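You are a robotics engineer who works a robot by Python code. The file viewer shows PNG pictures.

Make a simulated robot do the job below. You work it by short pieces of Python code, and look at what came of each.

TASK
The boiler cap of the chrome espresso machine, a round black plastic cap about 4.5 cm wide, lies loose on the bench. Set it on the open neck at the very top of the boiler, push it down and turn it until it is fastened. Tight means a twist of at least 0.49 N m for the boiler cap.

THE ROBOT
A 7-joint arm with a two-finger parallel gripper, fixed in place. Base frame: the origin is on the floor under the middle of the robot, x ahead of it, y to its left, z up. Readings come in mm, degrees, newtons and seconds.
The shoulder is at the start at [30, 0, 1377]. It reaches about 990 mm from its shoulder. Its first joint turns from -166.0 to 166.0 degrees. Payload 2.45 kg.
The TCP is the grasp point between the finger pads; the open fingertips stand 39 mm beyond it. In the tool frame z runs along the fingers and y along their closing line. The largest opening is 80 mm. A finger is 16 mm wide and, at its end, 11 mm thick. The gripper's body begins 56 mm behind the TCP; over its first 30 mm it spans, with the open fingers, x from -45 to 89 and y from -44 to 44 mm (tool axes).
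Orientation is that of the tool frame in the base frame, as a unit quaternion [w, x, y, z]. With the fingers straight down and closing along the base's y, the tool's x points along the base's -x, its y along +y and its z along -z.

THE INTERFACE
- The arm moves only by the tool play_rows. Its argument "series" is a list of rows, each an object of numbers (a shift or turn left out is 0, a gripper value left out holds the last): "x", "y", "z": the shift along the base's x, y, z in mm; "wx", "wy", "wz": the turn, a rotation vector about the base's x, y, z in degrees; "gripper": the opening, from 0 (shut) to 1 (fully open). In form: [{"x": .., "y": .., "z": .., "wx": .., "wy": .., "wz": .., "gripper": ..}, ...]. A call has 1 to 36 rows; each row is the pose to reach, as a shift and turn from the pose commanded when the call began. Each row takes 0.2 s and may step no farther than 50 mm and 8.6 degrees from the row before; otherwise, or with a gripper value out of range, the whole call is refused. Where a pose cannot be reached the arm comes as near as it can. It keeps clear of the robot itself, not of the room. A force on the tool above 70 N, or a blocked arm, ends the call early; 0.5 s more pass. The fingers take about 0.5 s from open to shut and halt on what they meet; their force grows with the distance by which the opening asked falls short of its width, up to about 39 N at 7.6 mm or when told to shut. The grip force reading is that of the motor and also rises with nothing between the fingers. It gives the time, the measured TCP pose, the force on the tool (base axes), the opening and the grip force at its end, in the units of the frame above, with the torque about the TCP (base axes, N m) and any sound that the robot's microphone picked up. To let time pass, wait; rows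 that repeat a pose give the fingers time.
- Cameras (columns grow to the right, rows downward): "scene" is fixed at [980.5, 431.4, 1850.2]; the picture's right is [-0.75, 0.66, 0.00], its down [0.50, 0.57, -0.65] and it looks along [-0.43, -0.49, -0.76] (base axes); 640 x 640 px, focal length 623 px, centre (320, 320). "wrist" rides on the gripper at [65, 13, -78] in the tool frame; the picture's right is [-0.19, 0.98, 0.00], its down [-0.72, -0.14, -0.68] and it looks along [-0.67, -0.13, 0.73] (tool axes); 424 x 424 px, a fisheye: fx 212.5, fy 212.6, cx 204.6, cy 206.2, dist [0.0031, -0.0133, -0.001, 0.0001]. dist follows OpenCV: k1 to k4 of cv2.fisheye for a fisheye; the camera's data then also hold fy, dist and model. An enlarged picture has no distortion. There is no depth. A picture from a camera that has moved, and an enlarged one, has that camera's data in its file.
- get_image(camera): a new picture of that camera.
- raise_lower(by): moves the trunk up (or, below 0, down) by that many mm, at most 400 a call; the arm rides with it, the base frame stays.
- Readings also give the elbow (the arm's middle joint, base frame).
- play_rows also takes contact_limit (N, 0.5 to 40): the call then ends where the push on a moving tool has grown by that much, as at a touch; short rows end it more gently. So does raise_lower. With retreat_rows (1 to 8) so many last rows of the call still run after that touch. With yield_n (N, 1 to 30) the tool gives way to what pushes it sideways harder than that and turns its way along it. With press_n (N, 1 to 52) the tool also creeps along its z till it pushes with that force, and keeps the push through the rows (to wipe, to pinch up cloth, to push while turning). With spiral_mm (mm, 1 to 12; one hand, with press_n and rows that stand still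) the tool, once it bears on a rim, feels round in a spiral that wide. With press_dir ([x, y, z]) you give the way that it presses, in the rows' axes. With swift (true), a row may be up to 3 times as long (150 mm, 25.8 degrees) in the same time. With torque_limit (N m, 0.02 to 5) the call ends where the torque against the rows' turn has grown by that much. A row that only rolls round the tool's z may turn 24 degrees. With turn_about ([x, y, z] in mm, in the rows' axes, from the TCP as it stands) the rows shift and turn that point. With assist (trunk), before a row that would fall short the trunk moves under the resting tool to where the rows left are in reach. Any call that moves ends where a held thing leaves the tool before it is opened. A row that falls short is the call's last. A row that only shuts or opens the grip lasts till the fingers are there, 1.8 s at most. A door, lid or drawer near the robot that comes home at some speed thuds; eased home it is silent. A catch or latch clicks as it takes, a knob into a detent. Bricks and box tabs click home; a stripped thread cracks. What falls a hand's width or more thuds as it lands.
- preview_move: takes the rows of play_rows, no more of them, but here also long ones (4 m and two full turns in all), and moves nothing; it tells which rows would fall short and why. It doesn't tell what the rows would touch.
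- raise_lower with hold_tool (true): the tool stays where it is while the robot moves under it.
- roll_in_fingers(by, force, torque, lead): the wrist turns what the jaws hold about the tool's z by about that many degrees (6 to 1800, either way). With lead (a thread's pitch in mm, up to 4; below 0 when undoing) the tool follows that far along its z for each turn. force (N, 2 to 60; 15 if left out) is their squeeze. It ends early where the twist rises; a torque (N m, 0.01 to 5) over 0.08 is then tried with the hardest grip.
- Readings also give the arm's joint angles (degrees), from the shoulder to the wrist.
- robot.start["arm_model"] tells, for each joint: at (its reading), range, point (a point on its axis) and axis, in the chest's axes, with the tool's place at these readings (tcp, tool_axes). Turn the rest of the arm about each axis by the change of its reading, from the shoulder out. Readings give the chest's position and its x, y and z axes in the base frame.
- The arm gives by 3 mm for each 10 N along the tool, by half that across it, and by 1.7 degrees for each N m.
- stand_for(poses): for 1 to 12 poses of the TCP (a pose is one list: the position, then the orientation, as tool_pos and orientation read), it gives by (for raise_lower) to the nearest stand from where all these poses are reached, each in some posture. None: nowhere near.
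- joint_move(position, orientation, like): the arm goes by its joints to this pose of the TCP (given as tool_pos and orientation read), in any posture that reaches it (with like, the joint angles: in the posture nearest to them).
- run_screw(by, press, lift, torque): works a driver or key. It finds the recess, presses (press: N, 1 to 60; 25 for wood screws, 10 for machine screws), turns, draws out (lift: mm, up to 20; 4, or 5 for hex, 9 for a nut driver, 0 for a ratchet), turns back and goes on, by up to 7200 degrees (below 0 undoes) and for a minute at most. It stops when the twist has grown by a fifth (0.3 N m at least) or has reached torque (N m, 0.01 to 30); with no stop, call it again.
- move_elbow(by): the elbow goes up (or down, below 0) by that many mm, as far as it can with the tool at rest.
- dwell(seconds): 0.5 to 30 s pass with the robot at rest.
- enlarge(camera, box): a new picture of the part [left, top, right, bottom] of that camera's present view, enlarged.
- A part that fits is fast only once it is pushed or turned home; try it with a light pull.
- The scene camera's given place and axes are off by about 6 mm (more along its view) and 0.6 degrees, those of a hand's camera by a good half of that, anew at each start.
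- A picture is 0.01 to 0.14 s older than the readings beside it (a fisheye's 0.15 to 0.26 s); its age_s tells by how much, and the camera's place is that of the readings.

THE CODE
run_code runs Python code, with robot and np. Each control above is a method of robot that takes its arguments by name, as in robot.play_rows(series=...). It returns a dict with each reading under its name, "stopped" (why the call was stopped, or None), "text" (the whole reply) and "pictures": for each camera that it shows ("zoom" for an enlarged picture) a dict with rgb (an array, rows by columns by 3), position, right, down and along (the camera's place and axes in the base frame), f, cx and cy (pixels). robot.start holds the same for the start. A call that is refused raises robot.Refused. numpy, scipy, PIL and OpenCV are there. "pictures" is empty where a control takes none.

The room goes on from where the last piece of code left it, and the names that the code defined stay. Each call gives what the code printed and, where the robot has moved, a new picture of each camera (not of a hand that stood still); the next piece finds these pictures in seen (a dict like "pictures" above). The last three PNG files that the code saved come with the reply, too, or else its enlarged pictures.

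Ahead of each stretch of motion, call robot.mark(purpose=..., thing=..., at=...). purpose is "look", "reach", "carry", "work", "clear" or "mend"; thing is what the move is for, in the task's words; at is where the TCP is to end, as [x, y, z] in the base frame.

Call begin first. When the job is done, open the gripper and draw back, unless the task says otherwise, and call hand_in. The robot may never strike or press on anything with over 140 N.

Request:
begin()

```text
The code runs in /workdir/runs/start0.
clock: 0.0
tool_pos: [506.3, 76.8, 1483.3]
orientation: [0.001, 0.0, 1.0, 0.0]
wrist_force: [-0.2, 0.2, 0.5]
torque: [-0.03, -0.02, 0.01]
gripper_width: 79.9
grasp_force: 0.1
joint angles: [-9.7, 10.8, -0.6, 97.5, 0.1, 71.7, 9.1]
elbow: [142.2, 19.7, 1766.5]
trunk travel left (down, up): [-405.0, 135.0]
chest position: [0.7, 0.3, 1376.4]
chest axes: [[1.0, 0.0002, -0.0003], [-0.0002, 1.0, 0.0], [0.0003, 0.0, 1.0]]
at 0 s; pictures: scene, wrist
```

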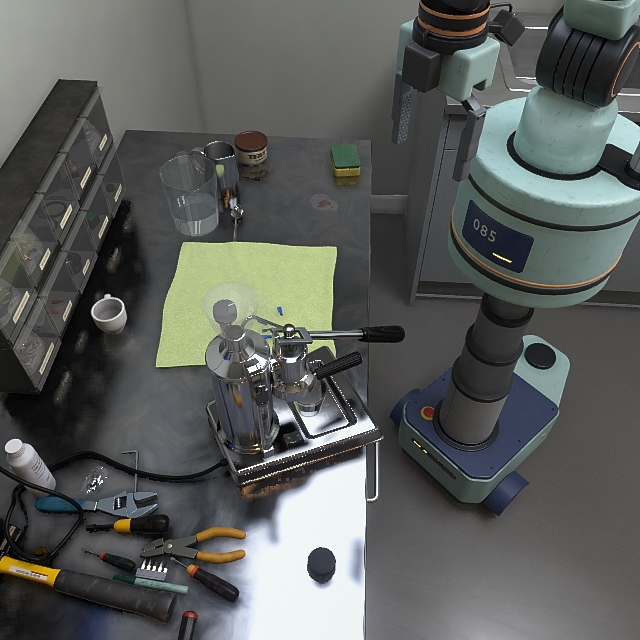

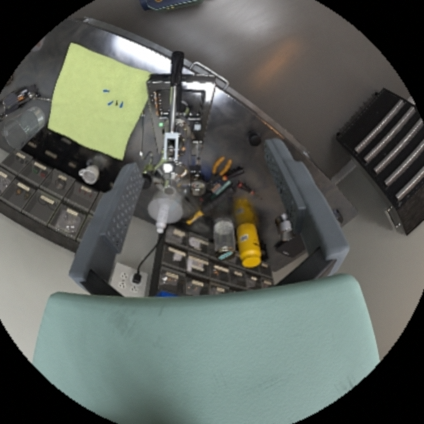

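```python
from PIL import Image
print(robot.start.keys())
print(robot.start['text'])
for k,p in robot.start['pictures'].items():
    print(k,{a:b for a,b in p.items() if a!='rgb'})
print(robot.start['arm_model'])
z1=robot.enlarge(camera='scene',box=[180,270,320,410])
z2=robot.enlarge(camera='scene',box=[270,515,370,615])
z3=robot.enlarge(camera='wrist',box=[120,130,230,240])
for z in (z1,z2,z3):
    print(z['text']); print({a:b for a,b in z['pictures']['zoom'].items() if a!='rgb'})
```

```text
dict_keys(['stopped', 'text', 'clock', 'tool_pos', 'orientation', 'wrist_force', 'torque', 'gripper_width', 'grasp_force', 'joint angles', 'elbow', 'trunk travel left (down, up)', 'chest position', 'chest axes', 'pictures', 'arm_model'])
clock: 0.0
tool_pos: [506.3, 76.8, 1483.3]
orientation: [0.001, 0.0, 1.0, 0.0]
wrist_force: [-0.2, 0.2, 0.5]
torque: [-0.03, -0.02, 0.01]
gripper_width: 79.9
grasp_force: 0.1
joint angles: [-9.7, 10.8, -0.6, 97.5, 0.1, 71.7, 9.1]
elbow: [142.2, 19.7, 1766.5]
trunk travel left (down, up): [-405.0, 135.0]
chest position: [0.7, 0.3, 1376.4]
chest axes: [[1.0, 0.0002, -0.0003], [-0.0002, 1.0, 0.0], [0.0003, 0.0, 1.0]]
scene {'position': array([ 980.5,  431.4, 1850.2]), 'right': array([-0.7509,  0.6605,  0.    ]), 'down': array([ 0.5036,  0.5726, -0.647 ]), 'along': array([-0.4273, -0.4858, -0.7625]), 'f': 623.2, 'cx': 320.0, 'cy': 320.0, 'age_s': 0.098}
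wrist {'position': array([ 441.4,   88.8, 1561.1]), 'right': array([ 1.931e-01,  9.811e-01, -4.000e-04]), 'down': array([ 0.7179, -0.1411,  0.6816]), 'along': array([ 0.6687, -0.1319, -0.7317]), 'f': 212.5, 'cx': 204.6, 'cy': 206.2, 'fy': 212.6, 'dist': array([ 0.0031, -0.0133, -0.001 ,  0.0001]), 'model': 'fisheye', 'age_s': 0.198}
{'at': [-9.74, 10.76, -0.64, 97.52, 0.12, 71.72, 9.06], 'range': [[-164.0, 164.0], [-84.0, 118.0], [-147.0, 147.0], [2.0, 147.0], [-164.0, 164.0], [-115.0, 115.0], [-172.0, 172.0]], 'point': [[29.7, -0.1, -172.8], [29.6, -0.1, 0.3], [52.0, 3.8, 119.8], [142.5, 18.9, 391.4], [267.1, 38.8, 391.4], [505.8, 76.9, 311.6], [505.8, 76.9, 241.6]], 'axis': [[0.0003, 0.0, -1.0], [-0.1691, 0.9856, 0.0], [0.1837, 0.0315, 0.9825], [-0.1583, 0.9874, -0.0021], [0.9378, 0.1497, -0.3134], [-0.1577, 0.9875, -0.0001], [0.0003, -0.0001, -1.0]], 'slides': [False, False, False, False, False, False, False], 'tcp': [505.9, 76.9, 108.0], 'tool_axes': [[-1.0, -0.0002, -0.0003], [-0.0002, 1.0, -0.0001], [0.0003, -0.0001, -1.0]]}
4.57 times; it has an f, cx and cy of its own
{'position': array([ 980.5,  431.4, 1850.2]), 'right': array([-0.7509,  0.6605,  0.    ]), 'down': array([ 0.5036,  0.5726, -0.647 ]), 'along': array([-0.4273, -0.4858, -0.7625]), 'f': 2849.0, 'cx': 640.0, 'cy': 228.6, 'age_s': 0.098}
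6.40 times; it has an f, cx and cy of its own
{'position': array([ 980.5,  431.4, 1850.2]), 'right': array([-0.7509,  0.6605,  0.    ]), 'down': array([ 0.5036,  0.5726, -0.647 ]), 'along': array([-0.4273, -0.4858, -0.7625]), 'f': 3988.6, 'cx': 320.0, 'cy': -1248.0, 'age_s': 0.098}
3.52 times; it has an f, cx and cy of its own
{'position': array([ 441.4,   88.8, 1561.1]), 'right': array([ 1.931e-01,  9.811e-01, -4.000e-04]), 'down': array([ 0.7179, -0.1411,  0.6816]), 'along': array([ 0.6687, -0.1319, -0.7317]), 'f': 747.8, 'cx': 329.8, 'cy': 297.1, 'age_s': 0.198}
at 0 s; pictures: 002_zoom.png, 003_zoom.png, 004_zoom.png
```

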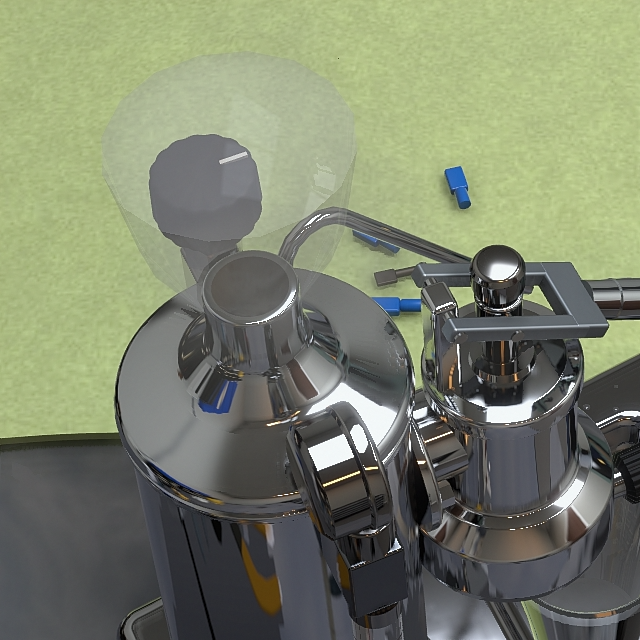

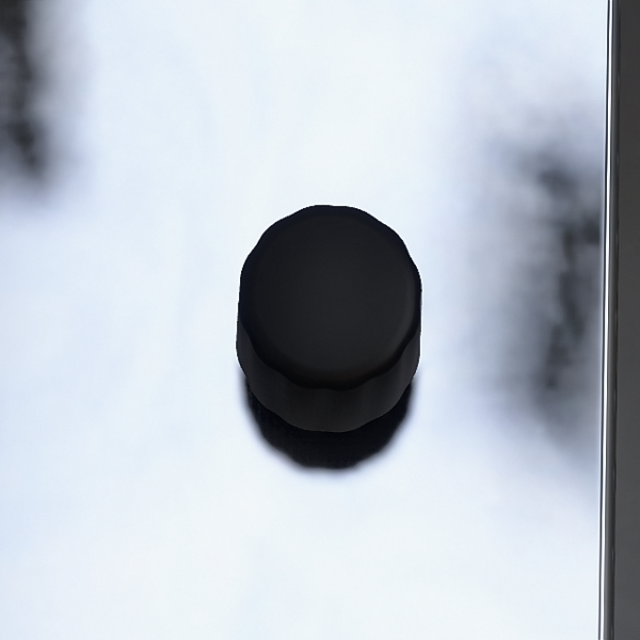

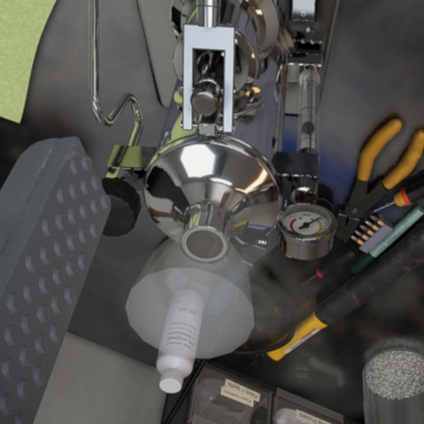

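```python
z4=robot.enlarge(camera='scene',box=[185,270,285,370])
z5=robot.enlarge(camera='wrist',box=[135,170,200,235])
z6=robot.enlarge(camera='wrist',box=[220,105,290,175])
for z in (z4,z5,z6):
    print(z['text']); print({a:b for a,b in z['pictures']['zoom'].items() if a!='rgb'})
```

```text
6.40 times; it has an f, cx and cy of its own
{'position': array([ 980.5,  431.4, 1850.2]), 'right': array([-0.7509,  0.6605,  0.    ]), 'down': array([ 0.5036,  0.5726, -0.647 ]), 'along': array([-0.4273, -0.4858, -0.7625]), 'f': 3988.6, 'cx': 864.0, 'cy': 320.0, 'age_s': 0.098}
6.20 times; it has an f, cx and cy of its own
{'position': array([ 441.4,   88.8, 1561.1]), 'right': array([ 1.931e-01,  9.811e-01, -4.000e-04]), 'down': array([ 0.7179, -0.1411,  0.6816]), 'along': array([ 0.6687, -0.1319, -0.7317]), 'f': 1318.1, 'cx': 452.3, 'cy': 236.2, 'age_s': 0.198}
4.97 times; it has an f, cx and cy of its own
{'position': array([ 441.4,   88.8, 1561.1]), 'right': array([ 1.931e-01,  9.811e-01, -4.000e-04]), 'down': array([ 0.7179, -0.1411,  0.6816]), 'along': array([ 0.6687, -0.1319, -0.7317]), 'f': 1055.3, 'cx': -71.7, 'cy': 579.9, 'age_s': 0.198}
at 0 s; pictures: 005_zoom.png, 006_zoom.png, 007_zoom.png
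```

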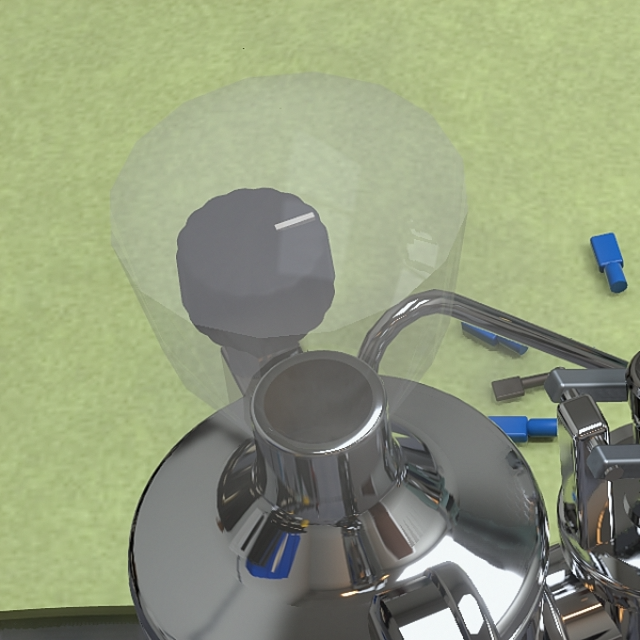

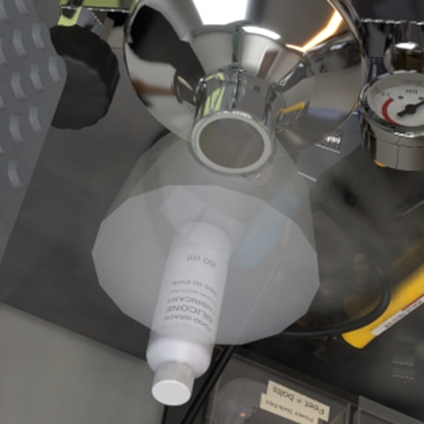

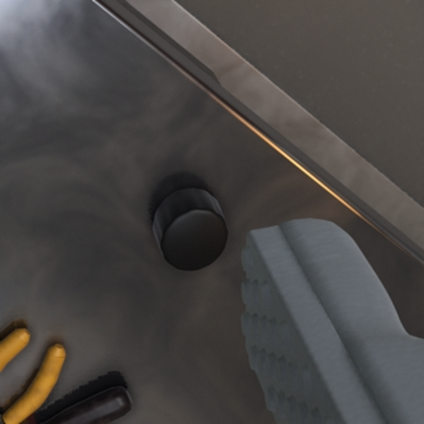

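```python
def ray(p,u,v):
    d=p['right']*(u-p['cx'])/p['f']+p['down']*(v-p['cy'])/p['f']+p['along']
    return np.array(p['position'],float),d/np.linalg.norm(d)
def tri(*rs):
    A=np.zeros((3,3));b=np.zeros(3)
    for o,d in rs:
        M=np.eye(3)-np.outer(d,d);A+=M;b+=M@o
    x=np.linalg.solve(A,b)
    return x,[float(np.linalg.norm(np.cross(x-o,d))) for o,d in rs]
def onz(p,u,v,z):
    o,d=ray(p,u,v);return o+d*(z-o[2])/d[2]
def proj(p,X):
    d=np.asarray(X,float)-p['position']
    return np.stack([p['cx']+p['f']*(d@p['right'])/(d@p['along']),p['cy']+p['f']*(d@p['down'])/(d@p['along'])],-1)
Z=lambda z:z['pictures']['zoom']
neck,e=tri(ray(Z(z4),317,402),ray(Z(z5),231,141));print('neck',neck,e)
cone,e=tri(ray(Z(z4),288,205),ray(Z(z5),205,264));print('cone',cone,e)
cap,e=tri(ray(Z(z2),330,296),ray(Z(z6),194,240));print('cap',cap,e)
print('neck dia',np.linalg.norm(onz(Z(z4),248,405,neck[2])-onz(Z(z4),386,400,neck[2])))
print('cone dia',np.linalg.norm(onz(Z(z4),111,212,cone[2])-onz(Z(z4),466,198,cone[2])))
print('cap dia',np.linalg.norm(onz(Z(z2),239,296,cap[2])-onz(Z(z2),422,296,cap[2])))
import cv2
a=Z(z4)['rgb'].astype(float)
a=np.clip((a-120)*2.5,0,255).astype(np.uint8)
Image.fromarray(a).resize((1000,1000)).save('c1.png')
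a=Z(z5)['rgb'].astype(float)
a=np.clip((a-30)*2,0,255).astype(np.uint8)
Image.fromarray(a).resize((1000,1000),Image.BICUBIC).save('c2.png')
```

```text
neck [ 715.35715574  -45.44587338 1195.03847353] [0.029419701616219464, 0.029419701616230528]
cone [ 714.92012687  -45.47446269 1257.67978828] [0.6194497493605854, 0.6194497493606537]
cap [766.21139028 194.06623112 927.5397146 ] [1.9751794906474942, 1.975179490647402]
neck dia 29.127824807864812
cone dia 70.6501522555447
cap dia 41.79324108763399
at 0 s; pictures: c1.png, c2.png
```

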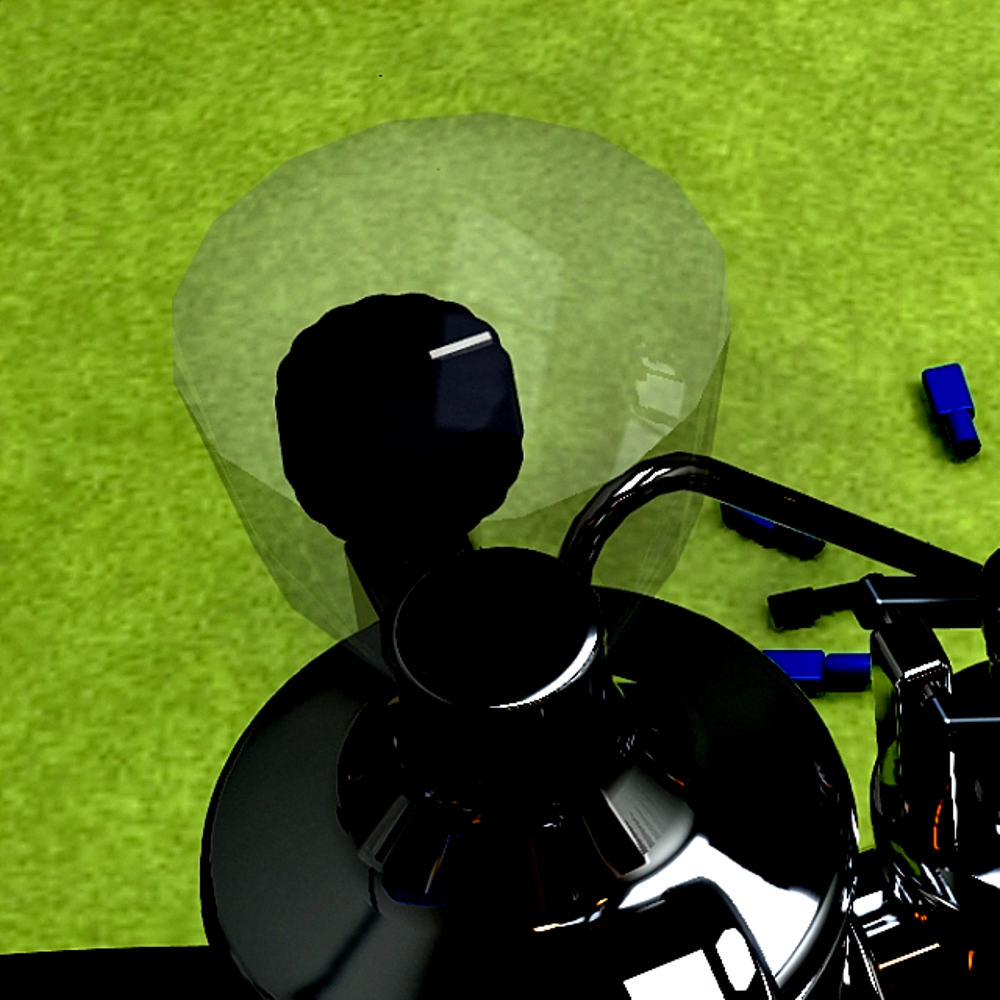

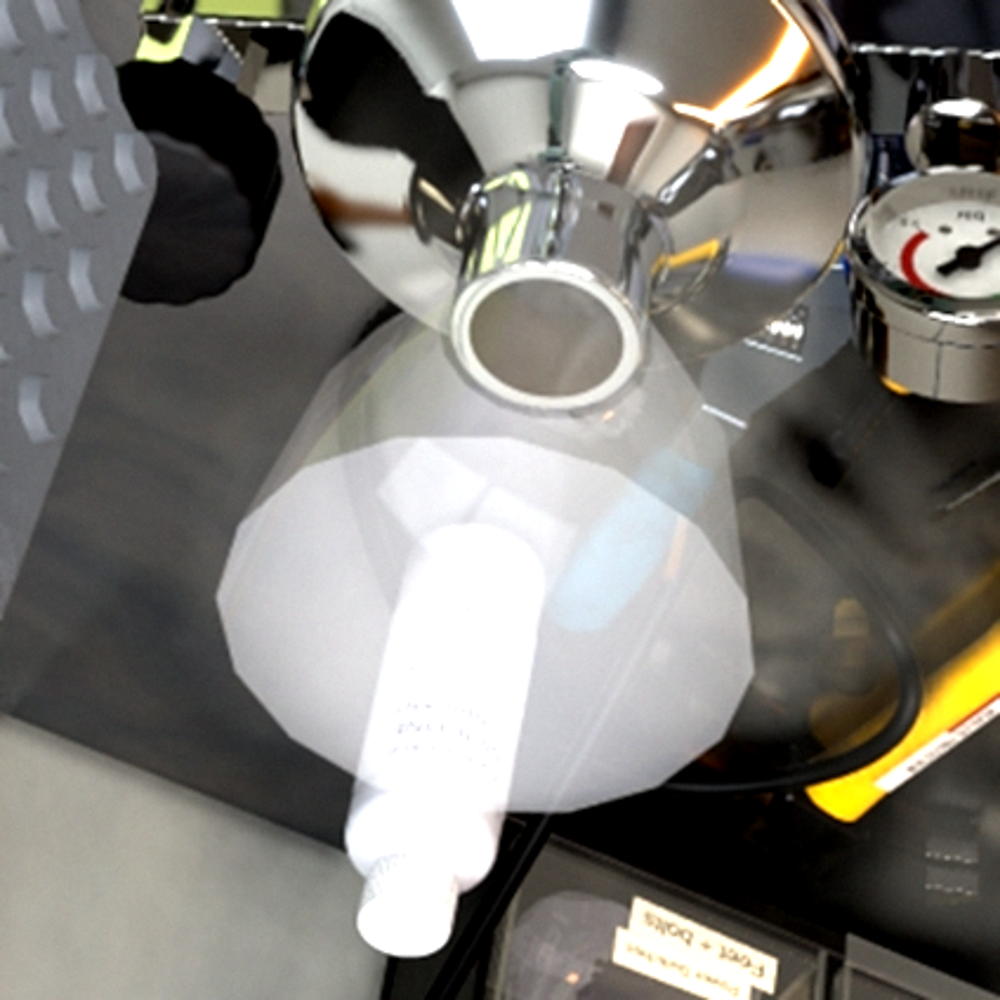

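```python
from scipy.spatial.transform import Rotation as Rot
S0=robot.start['pictures']['scene'];W0=robot.start['pictures']['wrist']
def fray(p,u,v):
    K=np.array([[p['f'],0,p['cx']],[0,p['fy'],p['cy']],[0,0,1]])
    x,y=cv2.fisheye.undistortPoints(np.array([[[u,v]]],float),K,np.array(p['dist'],float))[0,0]
    d=p['right']*x+p['down']*y+p['along'];return np.array(p['position'],float),d/np.linalg.norm(d)
print('lever end',tri(ray(S0,402,333),fray(W0,178,53)))
print('piston top',tri(ray(Z(z1),498,262),ray(Z(z3),205,103)))
print('steam knob',tri(ray(Z(z1),205,188),ray(Z(z3),112,214)))
print('gauge',tri(ray(Z(z1),340,470),ray(Z(z3),307,230)))
for z in (895,900,905): print(z,proj(Z(z2),cap+np.array([214,237,0])/319*21+[0,0,z-cap[2]]))
print('edge',onz(S0,366,630,900),onz(S0,371,140,900))
def quat(yaw):
    # fingers down, turned by yaw (deg, ccw from above) from the start
    q=(Rot.from_euler('z',yaw,degrees=True)*Rot.from_quat([0,1,0,0])).as_quat()
    return [q[3],q[0],q[1],q[2]]
for yaw in (0,90,150):
    r=robot.stand_for(poses=[[766,194,942]+quat(yaw),[766,194,1050]+quat(yaw),[715,-45,1330]+quat(165),[715,-45,1215]+quat(165),[715,-45,1215]+quat(-150)])
    print(yaw,r['text'])
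print(robot.preview_move(series=[{'x':260,'y':117,'z':-440,'wz':90},{'x':260,'y':117,'z':-541,'wz':90}])['text'])
```

```text
lever end (array([ 442.14308923,   27.2767087 , 1039.90032237]), [0.07705980485420882, 0.07705980485422305])
piston top (array([ 638.29197199,  -24.63882845, 1163.92609787]), [0.2183987723136763, 0.21839877231360727])
steam knob (array([ 694.51682681, -101.603374  , 1176.65966232]), [0.9347071109191731, 0.9347071109190171])
gauge (array([ 729.70691401,   16.39318308, 1179.69918082]), [0.7065370016720018, 0.7065370016719991])
895 [336.77878844 440.87191082]
900 [336.84848749 433.82858703]
905 [336.918768   426.72650327]
edge [777.00798249 298.01321429 900.        ] [ -66.40002077 -554.30187498  900.        ]
0 by: None
90 by: None
150 by: None
would fall short: row 2 (row 2: the arm is stretched; short by 33.0 mm and 0.0 degrees; the last pose is in reach with the trunk moved by -50.0 mm; with assist the robot looks for a place from which the rows are in reach)
at 0 s; pictures: scene, wrist
```

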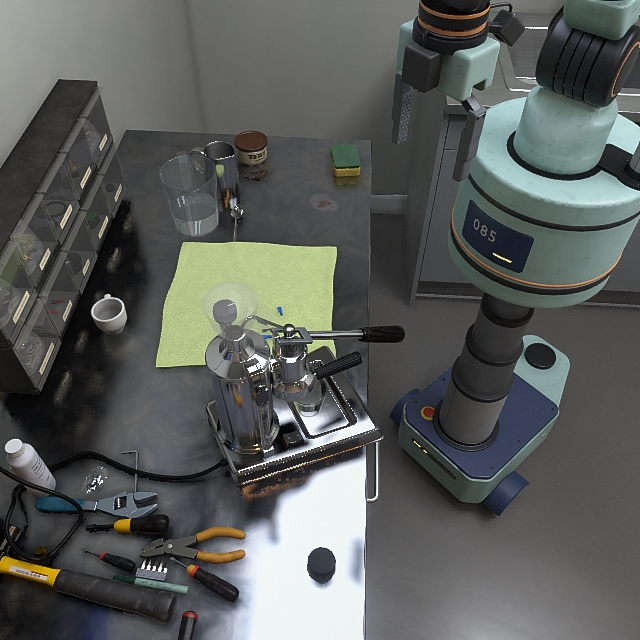

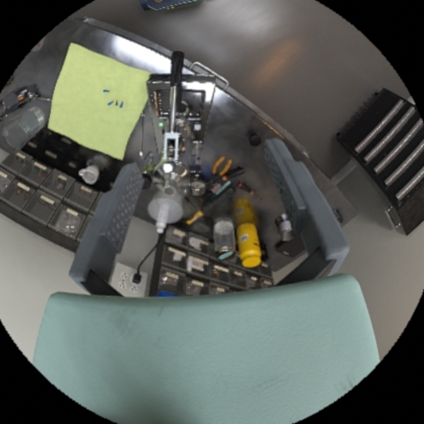

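```python
for P in ([766,194,942]+quat(0),[766,194,942]+quat(90),[766,194,1050]+quat(0),[715,-45,1330]+quat(165),[715,-45,1215]+quat(165),[715,-45,1215]+quat(-150),[715,-45,1215]+quat(0)):
    print(np.round(P,2),robot.stand_for(poses=[P])['text'])
AM=robot.start['arm_model']
def fk(q):
    R=np.eye(3);t=np.zeros(3);pts=[]
    for i in range(7):
        a=np.array(AM['axis'][i]);a/=np.linalg.norm(a);p=np.array(AM['point'][i])
        pts.append(R@p+t)
        Ri=Rot.from_rotvec(a*np.radians(q[i]-AM['at'][i])).as_matrix()
        t=t+R@(p-Ri@p);R=R@Ri
    return R@np.array(AM['tcp'])+t,R@np.array(AM['tool_axes']).T,pts
from scipy.optimize import least_squares
def Ryaw(yaw): return (Rot.from_euler('z',yaw,degrees=True)*Rot.from_quat([0,1,0,0])).as_matrix()
def ik(P,yaw,dz):
    lo,hi=np.array(AM['range']).T
    q0=np.array(AM['at']);q0[6]=np.clip(q0[6]-yaw,-170,170)
    def f(q):
        p,R,_=fk(q)
        return np.r_[p+[0.7,0.3,1376.4+dz]-P,300*Rot.from_matrix(R@Ryaw(yaw).T).as_rotvec(),0.01*q[2]]
    s=least_squares(f,q0,bounds=(lo,hi));return np.round(s.x,1),round(float(np.linalg.norm(s.fun[:6])),1),np.round(fk(s.x)[2][3]+[0.7,0.3,1376.4+dz])
for dz in (-50,-100,-150,-200,-250):
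    print(dz)
    for P,y in (([766,194,942],0),([740,150,1300],90),([715,-45,1330],150),([715,-45,1215],150)):
        print('  ',P,ik(np.array(P),y,dz))
```

```text
[766. 194. 942.   0.   0.   1.   0.] by: None
[ 7.66e+02  1.94e+02  9.42e+02  0.00e+00 -7.10e-01  7.10e-01  0.00e+00] by: None
[7.66e+02 1.94e+02 1.05e+03 0.00e+00 0.00e+00 1.00e+00 0.00e+00] by: None
[ 7.15e+02 -4.50e+01  1.33e+03  0.00e+00 -9.90e-01  1.30e-01  0.00e+00] by: 100.0
[ 7.150e+02 -4.500e+01  1.215e+03  0.000e+00 -9.900e-01  1.300e-01
  0.000e+00] by: 0.0
[ 7.150e+02 -4.500e+01  1.215e+03  0.000e+00  9.700e-01  2.600e-01
  0.000e+00] by: 0.0
[ 7.150e+02 -4.500e+01  1.215e+03  0.000e+00  0.000e+00  1.000e+00
  0.000e+00] by: 0.0
-50
   [766, 194, 942] (array([-14.8,  93.9,   0. ,  19.7,   0. ,  66.4,  14.8]), 0.0, array([ 419.,  103., 1259.]))
   [740, 150, 1300] (array([-11.9,  53.7,   0. ,  47.1,   0. ,  79.2, -78.1]), 0.0, array([ 373.,   73., 1535.]))
   [715, -45, 1330] (array([   3.8,   44.8,   -0. ,   59.4,   -0. ,   75.8, -153.8]), 0.0, array([ 343.,  -20., 1587.]))
   [715, -45, 1215] (array([   3.8,   50. ,   -0. ,   67.6,   -0. ,   62.4, -153.8]), 0.0, array([ 366.,  -22., 1557.]))
-100
   [766, 194, 942] (array([-14.8,  84.6,   0. ,  31.7,   0. ,  63.7,  14.8]), 0.0, array([ 424.,  104., 1276.]))
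   [740, 150, 1300] (array([-11.9,  53.4,   0. ,  40. ,   0. ,  86.6, -78.1]), 0.0, array([ 372.,   72., 1487.]))
   [715, -45, 1330] (array([   3.8,   43.9,   -0. ,   53.3,   -0. ,   82.8, -153.8]), 0.0, array([ 340.,  -20., 1541.]))
   [715, -45, 1215] (array([   3.8,   47.2,   -0. ,   64.9,   -0. ,   67.9, -153.8]), 0.0, array([ 354.,  -21., 1523.]))
-150
   [766, 194, 942] (array([-14.8,  78.4,   0. ,  36.8,   0. ,  64.8,  14.8]), 0.0, array([ 422.,  103., 1269.]))
   [740, 150, 1300] (array([-11.9,  55.9,   0. ,  27.5,   0. ,  96.6, -78.1]), 0.0, array([ 381.,   74., 1421.]))
   [715, -45, 1330] (array([   3.8,   44.5,   -0. ,   44.6,   -0. ,   90.9, -153.8]), 0.0, array([ 342.,  -20., 1488.]))
   [715, -45, 1215] (array([   3.8,   45.2,   -0. ,   60.9,   -0. ,   73.9, -153.8]), 0.0, array([ 345.,  -21., 1484.]))
-200
   [766, 194, 942] (array([-14.8,  73.5,   0. ,  39.2,   0. ,  67.3,  14.8]), 0.0, array([ 417.,  102., 1254.]))
   [740, 150, 1300] (array([-11.3,  60.1,   5.6,  11.6,  -5.1, 107.4, -77.5]), 9.9, array([ 394.,   77., 1345.]))
   [715, -45, 1330] (array([   3.8,   48. ,   -0. ,   30.3,   -0. ,  101.7, -153.8]), 0.0, array([ 357.,  -21., 1419.]))
   [715, -45, 1215] (array([   3.8,   44.1,   -0. ,   55.3,   -0. ,   80.6, -153.8]), 0.0, array([ 340.,  -20., 1441.]))
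-250
   [766, 194, 942] (array([-14.8,  69.7,   0. ,  39.4,   0. ,  70.9,  14.8]), 0.0, array([ 411.,  101., 1231.]))
   [740, 150, 1300] (array([-11. ,  56.7,   8.6,  11.6,  -7.7, 108.9, -77.2]), 28.6, array([ 383.,   75., 1317.]))
   [715, -45, 1330] (array([   4.4,   53.7,    5.2,   11.6,   -4.6,  113.6, -153.2]), 12.0, array([ 380.,  -23., 1335.]))
   [715, -45, 1215] (array([   3.8,   44.2,   -0. ,   47.5,   -0. ,   88.3, -153.8]), 0.0, array([ 341.,  -20., 1390.]))
at 0 s; pictures: scene, wrist
```

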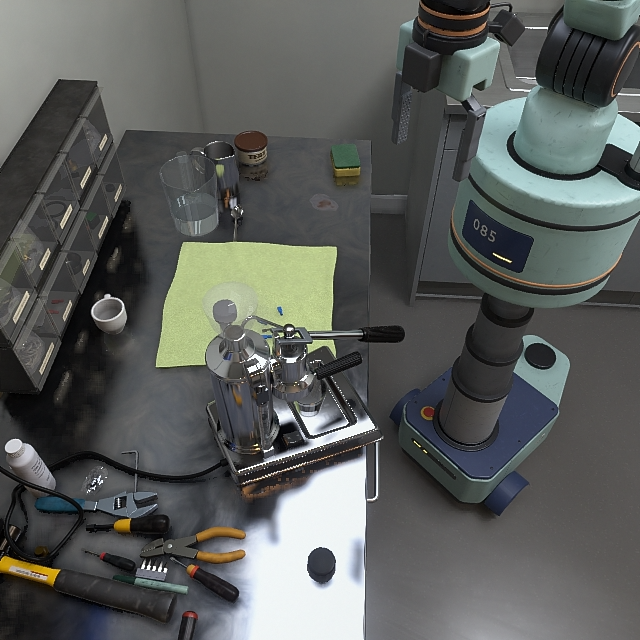

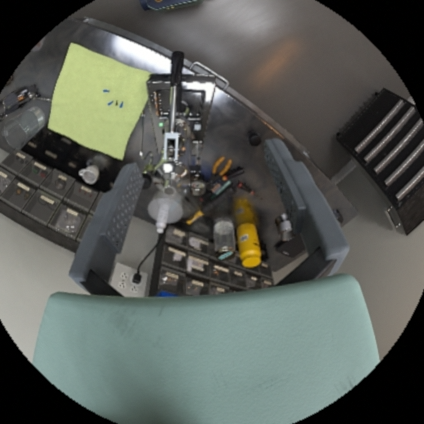

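```python
def ease(n):
    t=np.arange(1,n+1)/n
    return 0.5-0.5*np.cos(np.pi*t)
def line(d,wz=0,n=10,g0=None,g1=None):
    rows=[]
    for s in ease(n):
        r={'x':float(d[0]*s),'y':float(d[1]*s),'z':float(d[2]*s),'wz':float(wz*s)}
        if g1 is not None: r['gripper']=float(g0+(g1-g0)*s)
        rows.append(r)
    return rows
def Rq(r):
    q=r['orientation'];return Rot.from_quat([q[1],q[2],q[3],q[0]]).as_matrix()
robot.mark(purpose='reach',thing='boiler cap',at=[766,194,1010])
r=robot.raise_lower(by=-100);print(r['text'])
d=np.array([766,194,1010])-np.array(r['tool_pos'])
rows=line(d,50,16)
pv=robot.preview_move(series=rows);print(pv['text'])
if 'would fall short' not in pv['text'] or 'none' in pv['text'].lower():
    r=robot.play_rows(series=rows);print(r['text'])
rA=r
```

```text
clock: 1.9
tool_pos: [507.0, 77.4, 1383.4]
orientation: [0.001, 0.0, 1.0, 0.0]
wrist_force: [0.8, 0.1, -0.7]
torque: [-0.02, 0.01, -0.01]
gripper_width: 79.9
grasp_force: 0.1
joint angles: [-9.8, 10.7, -0.7, 97.5, 0.1, 71.8, 9.0]
elbow: [145.1, 16.6, 1668.8]
trunk travel left (down, up): [-305.0, 235.0]
chest position: [0.8, 0.2, 1276.2]
chest axes: [[1.0, 0.0002, -0.0002], [-0.0002, 1.0, -0.0001], [0.0002, 0.0001, 1.0]]
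every row is in reach
clock: 6.1
tool_pos: [766.7, 197.4, 1012.0]
orientation: [0.0, -0.423, 0.906, -0.001]
wrist_force: [0.2, -0.7, 0.1]
torque: [0.05, -0.01, 0.03]
gripper_width: 79.9
grasp_force: 0.2
joint angles: [-12.3, 76.9, 8.7, 37.2, -9.3, 66.3, -32.0]
elbow: [422.1, 94.7, 1329.4]
joints allow a turn about the tool's z of: [220.0, -150.0]
trunk travel left (down, up): [-305.0, 235.0]
chest position: [1.1, 0.3, 1276.2]
chest axes: [[1.0, -0.0002, -0.0003], [0.0002, 1.0, -0.0002], [0.0003, 0.0002, 1.0]]
at 6 s; pictures: scene, wrist
```

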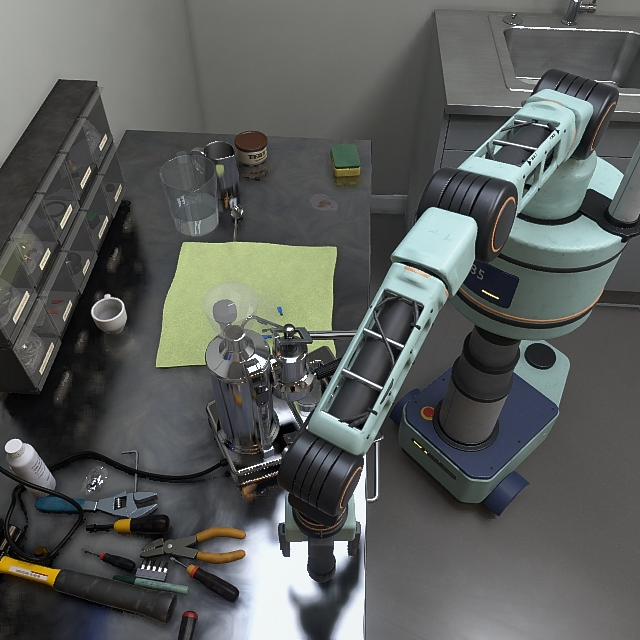

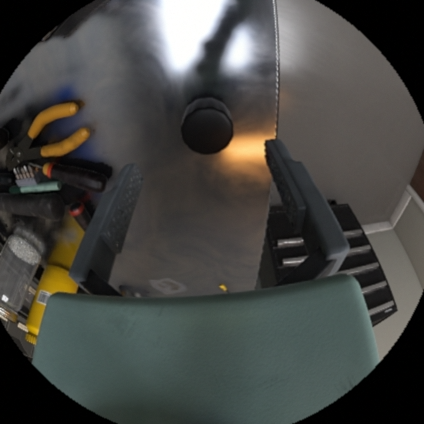

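```python
WA=seen['wrist'];SA=seen['scene']
a1=robot.enlarge(camera='wrist',box=[167,86,247,166])
a2=robot.enlarge(camera='scene',box=[265,490,375,600])
for z in (a1,a2):
    print({a:b for a,b in z['pictures']['zoom'].items() if a!='rgb'})
def show(p,name,gain=1,gamma=1,sc=2,curves=()):
    a=np.clip(255*(np.clip(p['rgb']/255.*gain,0,1))**gamma,0,255).astype(np.uint8)
    a=cv2.resize(a,None,fx=sc,fy=sc,interpolation=cv2.INTER_CUBIC)
    for c,col in curves:
        for u,v in proj(p,c): cv2.circle(a,(int(round(u*sc)),int(round(v*sc))),1,col,-1)
    Image.fromarray(a).save(name)
def circ(c,r,n=60):
    t=np.linspace(0,2*np.pi,n,endpoint=False)
    return np.array(c)+r*np.c_[np.cos(t),np.sin(t),0*t]
show(Z(a1),'a1.png',1.5,0.6,2,[(circ(cap,21),(255,0,0))])
```

```text
{'position': array([ 715.9,  155. , 1088.9]), 'right': array([-6.276e-01,  7.786e-01,  6.000e-04]), 'down': array([0.5705, 0.4593, 0.6808]), 'along': array([ 0.5298,  0.4276, -0.7324]), 'f': 934.9, 'cx': 199.7, 'cy': 603.0, 'age_s': 0.178}
{'position': array([ 980.5,  431.4, 1850.2]), 'right': array([-0.7509,  0.6605,  0.    ]), 'down': array([ 0.5036,  0.5726, -0.647 ]), 'along': array([-0.4273, -0.4858, -0.7625]), 'f': 3626.0, 'cx': 320.0, 'cy': -989.1, 'age_s': 0.112}
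at 6 s; pictures: a1.png
```

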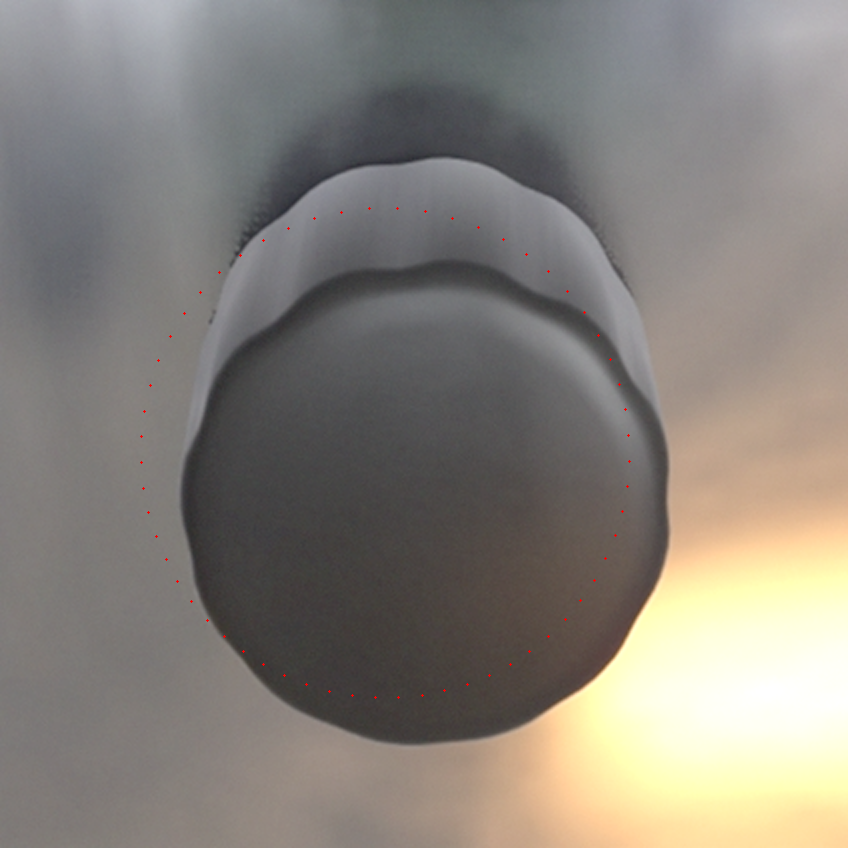

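```python
print(tri(ray(Z(a1),212.5,251.5),ray(Z(z6),194,240)))
print(tri(ray(Z(a1),212.5,251.5),ray(Z(z2),330,296)))
pts=np.array([[182,495],[193,580],[233,645],[290,705],[415,744],[520,720],[610,660],[667,545],[662,430],[590,322],[455,262],[330,280],[228,360]])/2
def fitcirc(P):
    A=np.c_[2*P[:,0],2*P[:,1],np.ones(len(P))];b=(P[:,:2]**2).sum(1)
    s=np.linalg.lstsq(A,b,rcond=None)[0];R=np.sqrt(s[2]+s[0]**2+s[1]**2)
    return s[:2],R,np.std(np.linalg.norm(P[:,:2]-s[:2],axis=1))
for z in (920,925,930):
    c,R,sd=fitcirc(np.array([onz(Z(a1),u,v,z) for u,v in pts]));print(z,c,R,sd)
    t=onz(Z(a1),455/2,262/2,z);o,d=ray(Z(a1),445/2,157/2)
    print('  bottom',tri((t,np.array([0,0,1.])),(o,d)))
    print('  scene dia',np.linalg.norm(onz(Z(z2),239,296,z)-onz(Z(z2),422,296,z)))
def tool2base(r,P): return np.array(r['tool_pos'])+np.atleast_2d(P)@Rq(r).T
tips=np.array([[x,s*y,39] for s in (1,-1) for x in np.linspace(-8,8,9) for y in (40,51)])
b1=robot.enlarge(camera='wrist',box=[90,145,170,225])
b2=robot.enlarge(camera='wrist',box=[245,125,325,205])
show(Z(b1),'b1.png',1.5,0.7,2,[(tool2base(rA,tips),(255,0,0))])
show(Z(b2),'b2.png',1.5,0.7,2,[(tool2base(rA,tips),(255,0,0))])
show(Z(a2),'a2.png',1.0,0.6,1.5,[(tool2base(rA,tips),(255,0,0))])
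```

```text
(array([764.39887436, 196.3857767 , 930.44819179]), [1.2772126078713648, 1.2772126078713824])
(array([766.39814028, 195.32880244, 932.02080892]), [2.572642925524448, 2.5726429255243324])
920 [769.6562461  201.62329613] 22.444945297970783 0.16763983046946318
  bottom (array([751.00071907, 189.26816808, 887.25960493]), [0.11765866177578983, 0.11765866177576317])
  scene dia 42.13476343894336
925 [768.06488298 200.24309198] 21.78050049933145 0.16267713566575442
  bottom (array([749.96162141, 188.25371668, 893.22882917]), [0.11417557528163806, 0.1141755752814021])
  scene dia 41.908281158579186
930 [766.47351987 198.86288783] 21.11605570070003 0.1577144408620562
  bottom (array([748.92252374, 187.23926529, 899.19805342]), [0.11069248878732783, 0.11069248878721899])
  scene dia 41.68179887821512
at 6 s; pictures: b1.png, b2.png, a2.png
```

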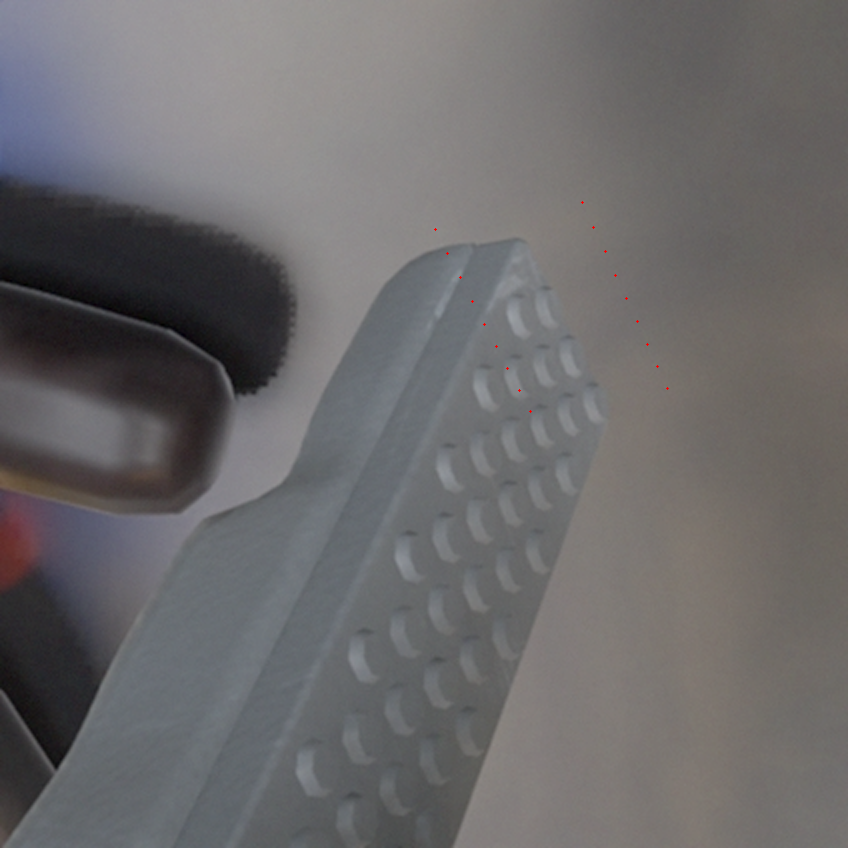

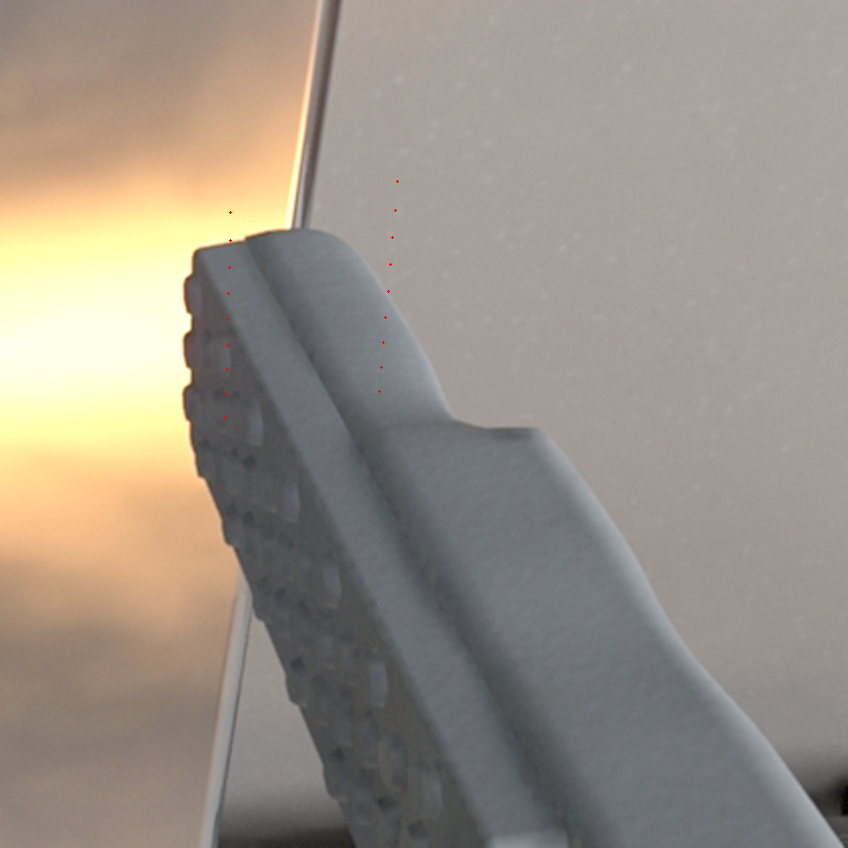

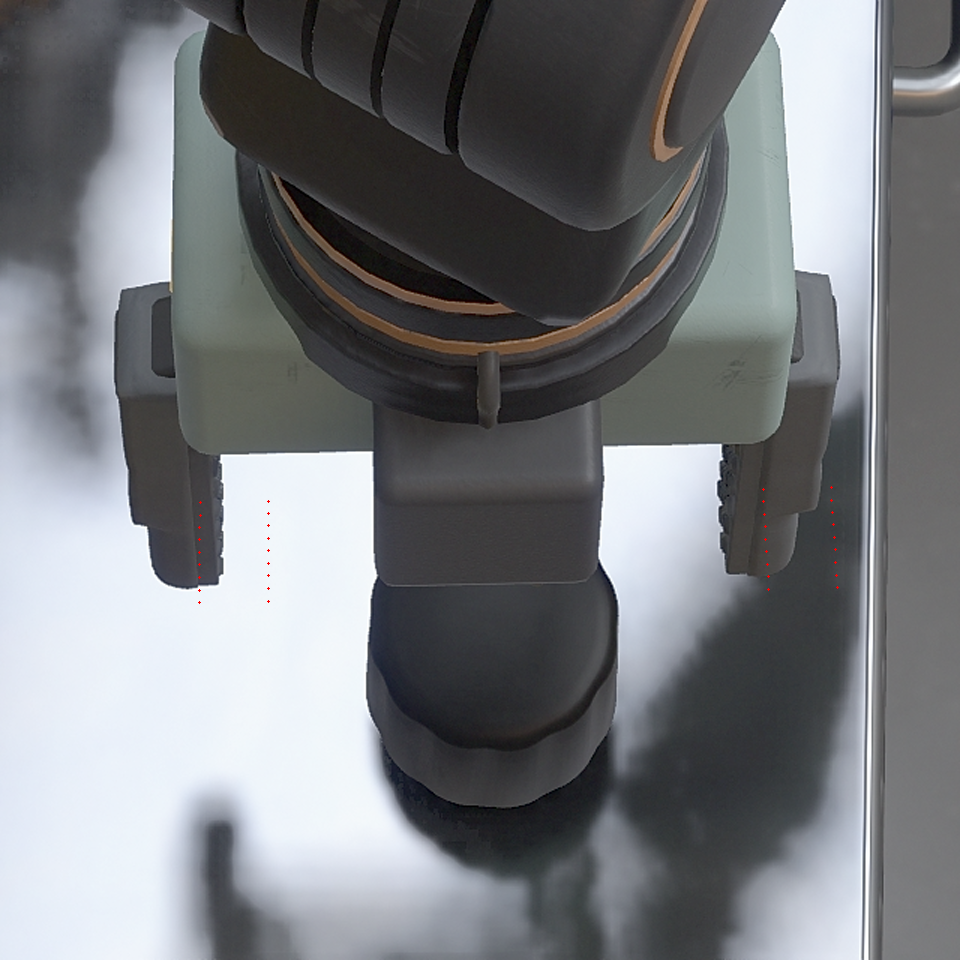

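```python
c1=robot.enlarge(camera='wrist',box=[10,90,120,200])
c2=robot.enlarge(camera='scene',box=[130,500,250,620])
show(Z(c1),'c1.png',1.2,0.7,2)
show(Z(c2),'c2.png',1.0,0.7,1.5)
show(Z(z3),'c3.png',1.2,0.7,2)
```

```text
at 6 s; pictures: c1.png, c2.png, c3.png
```

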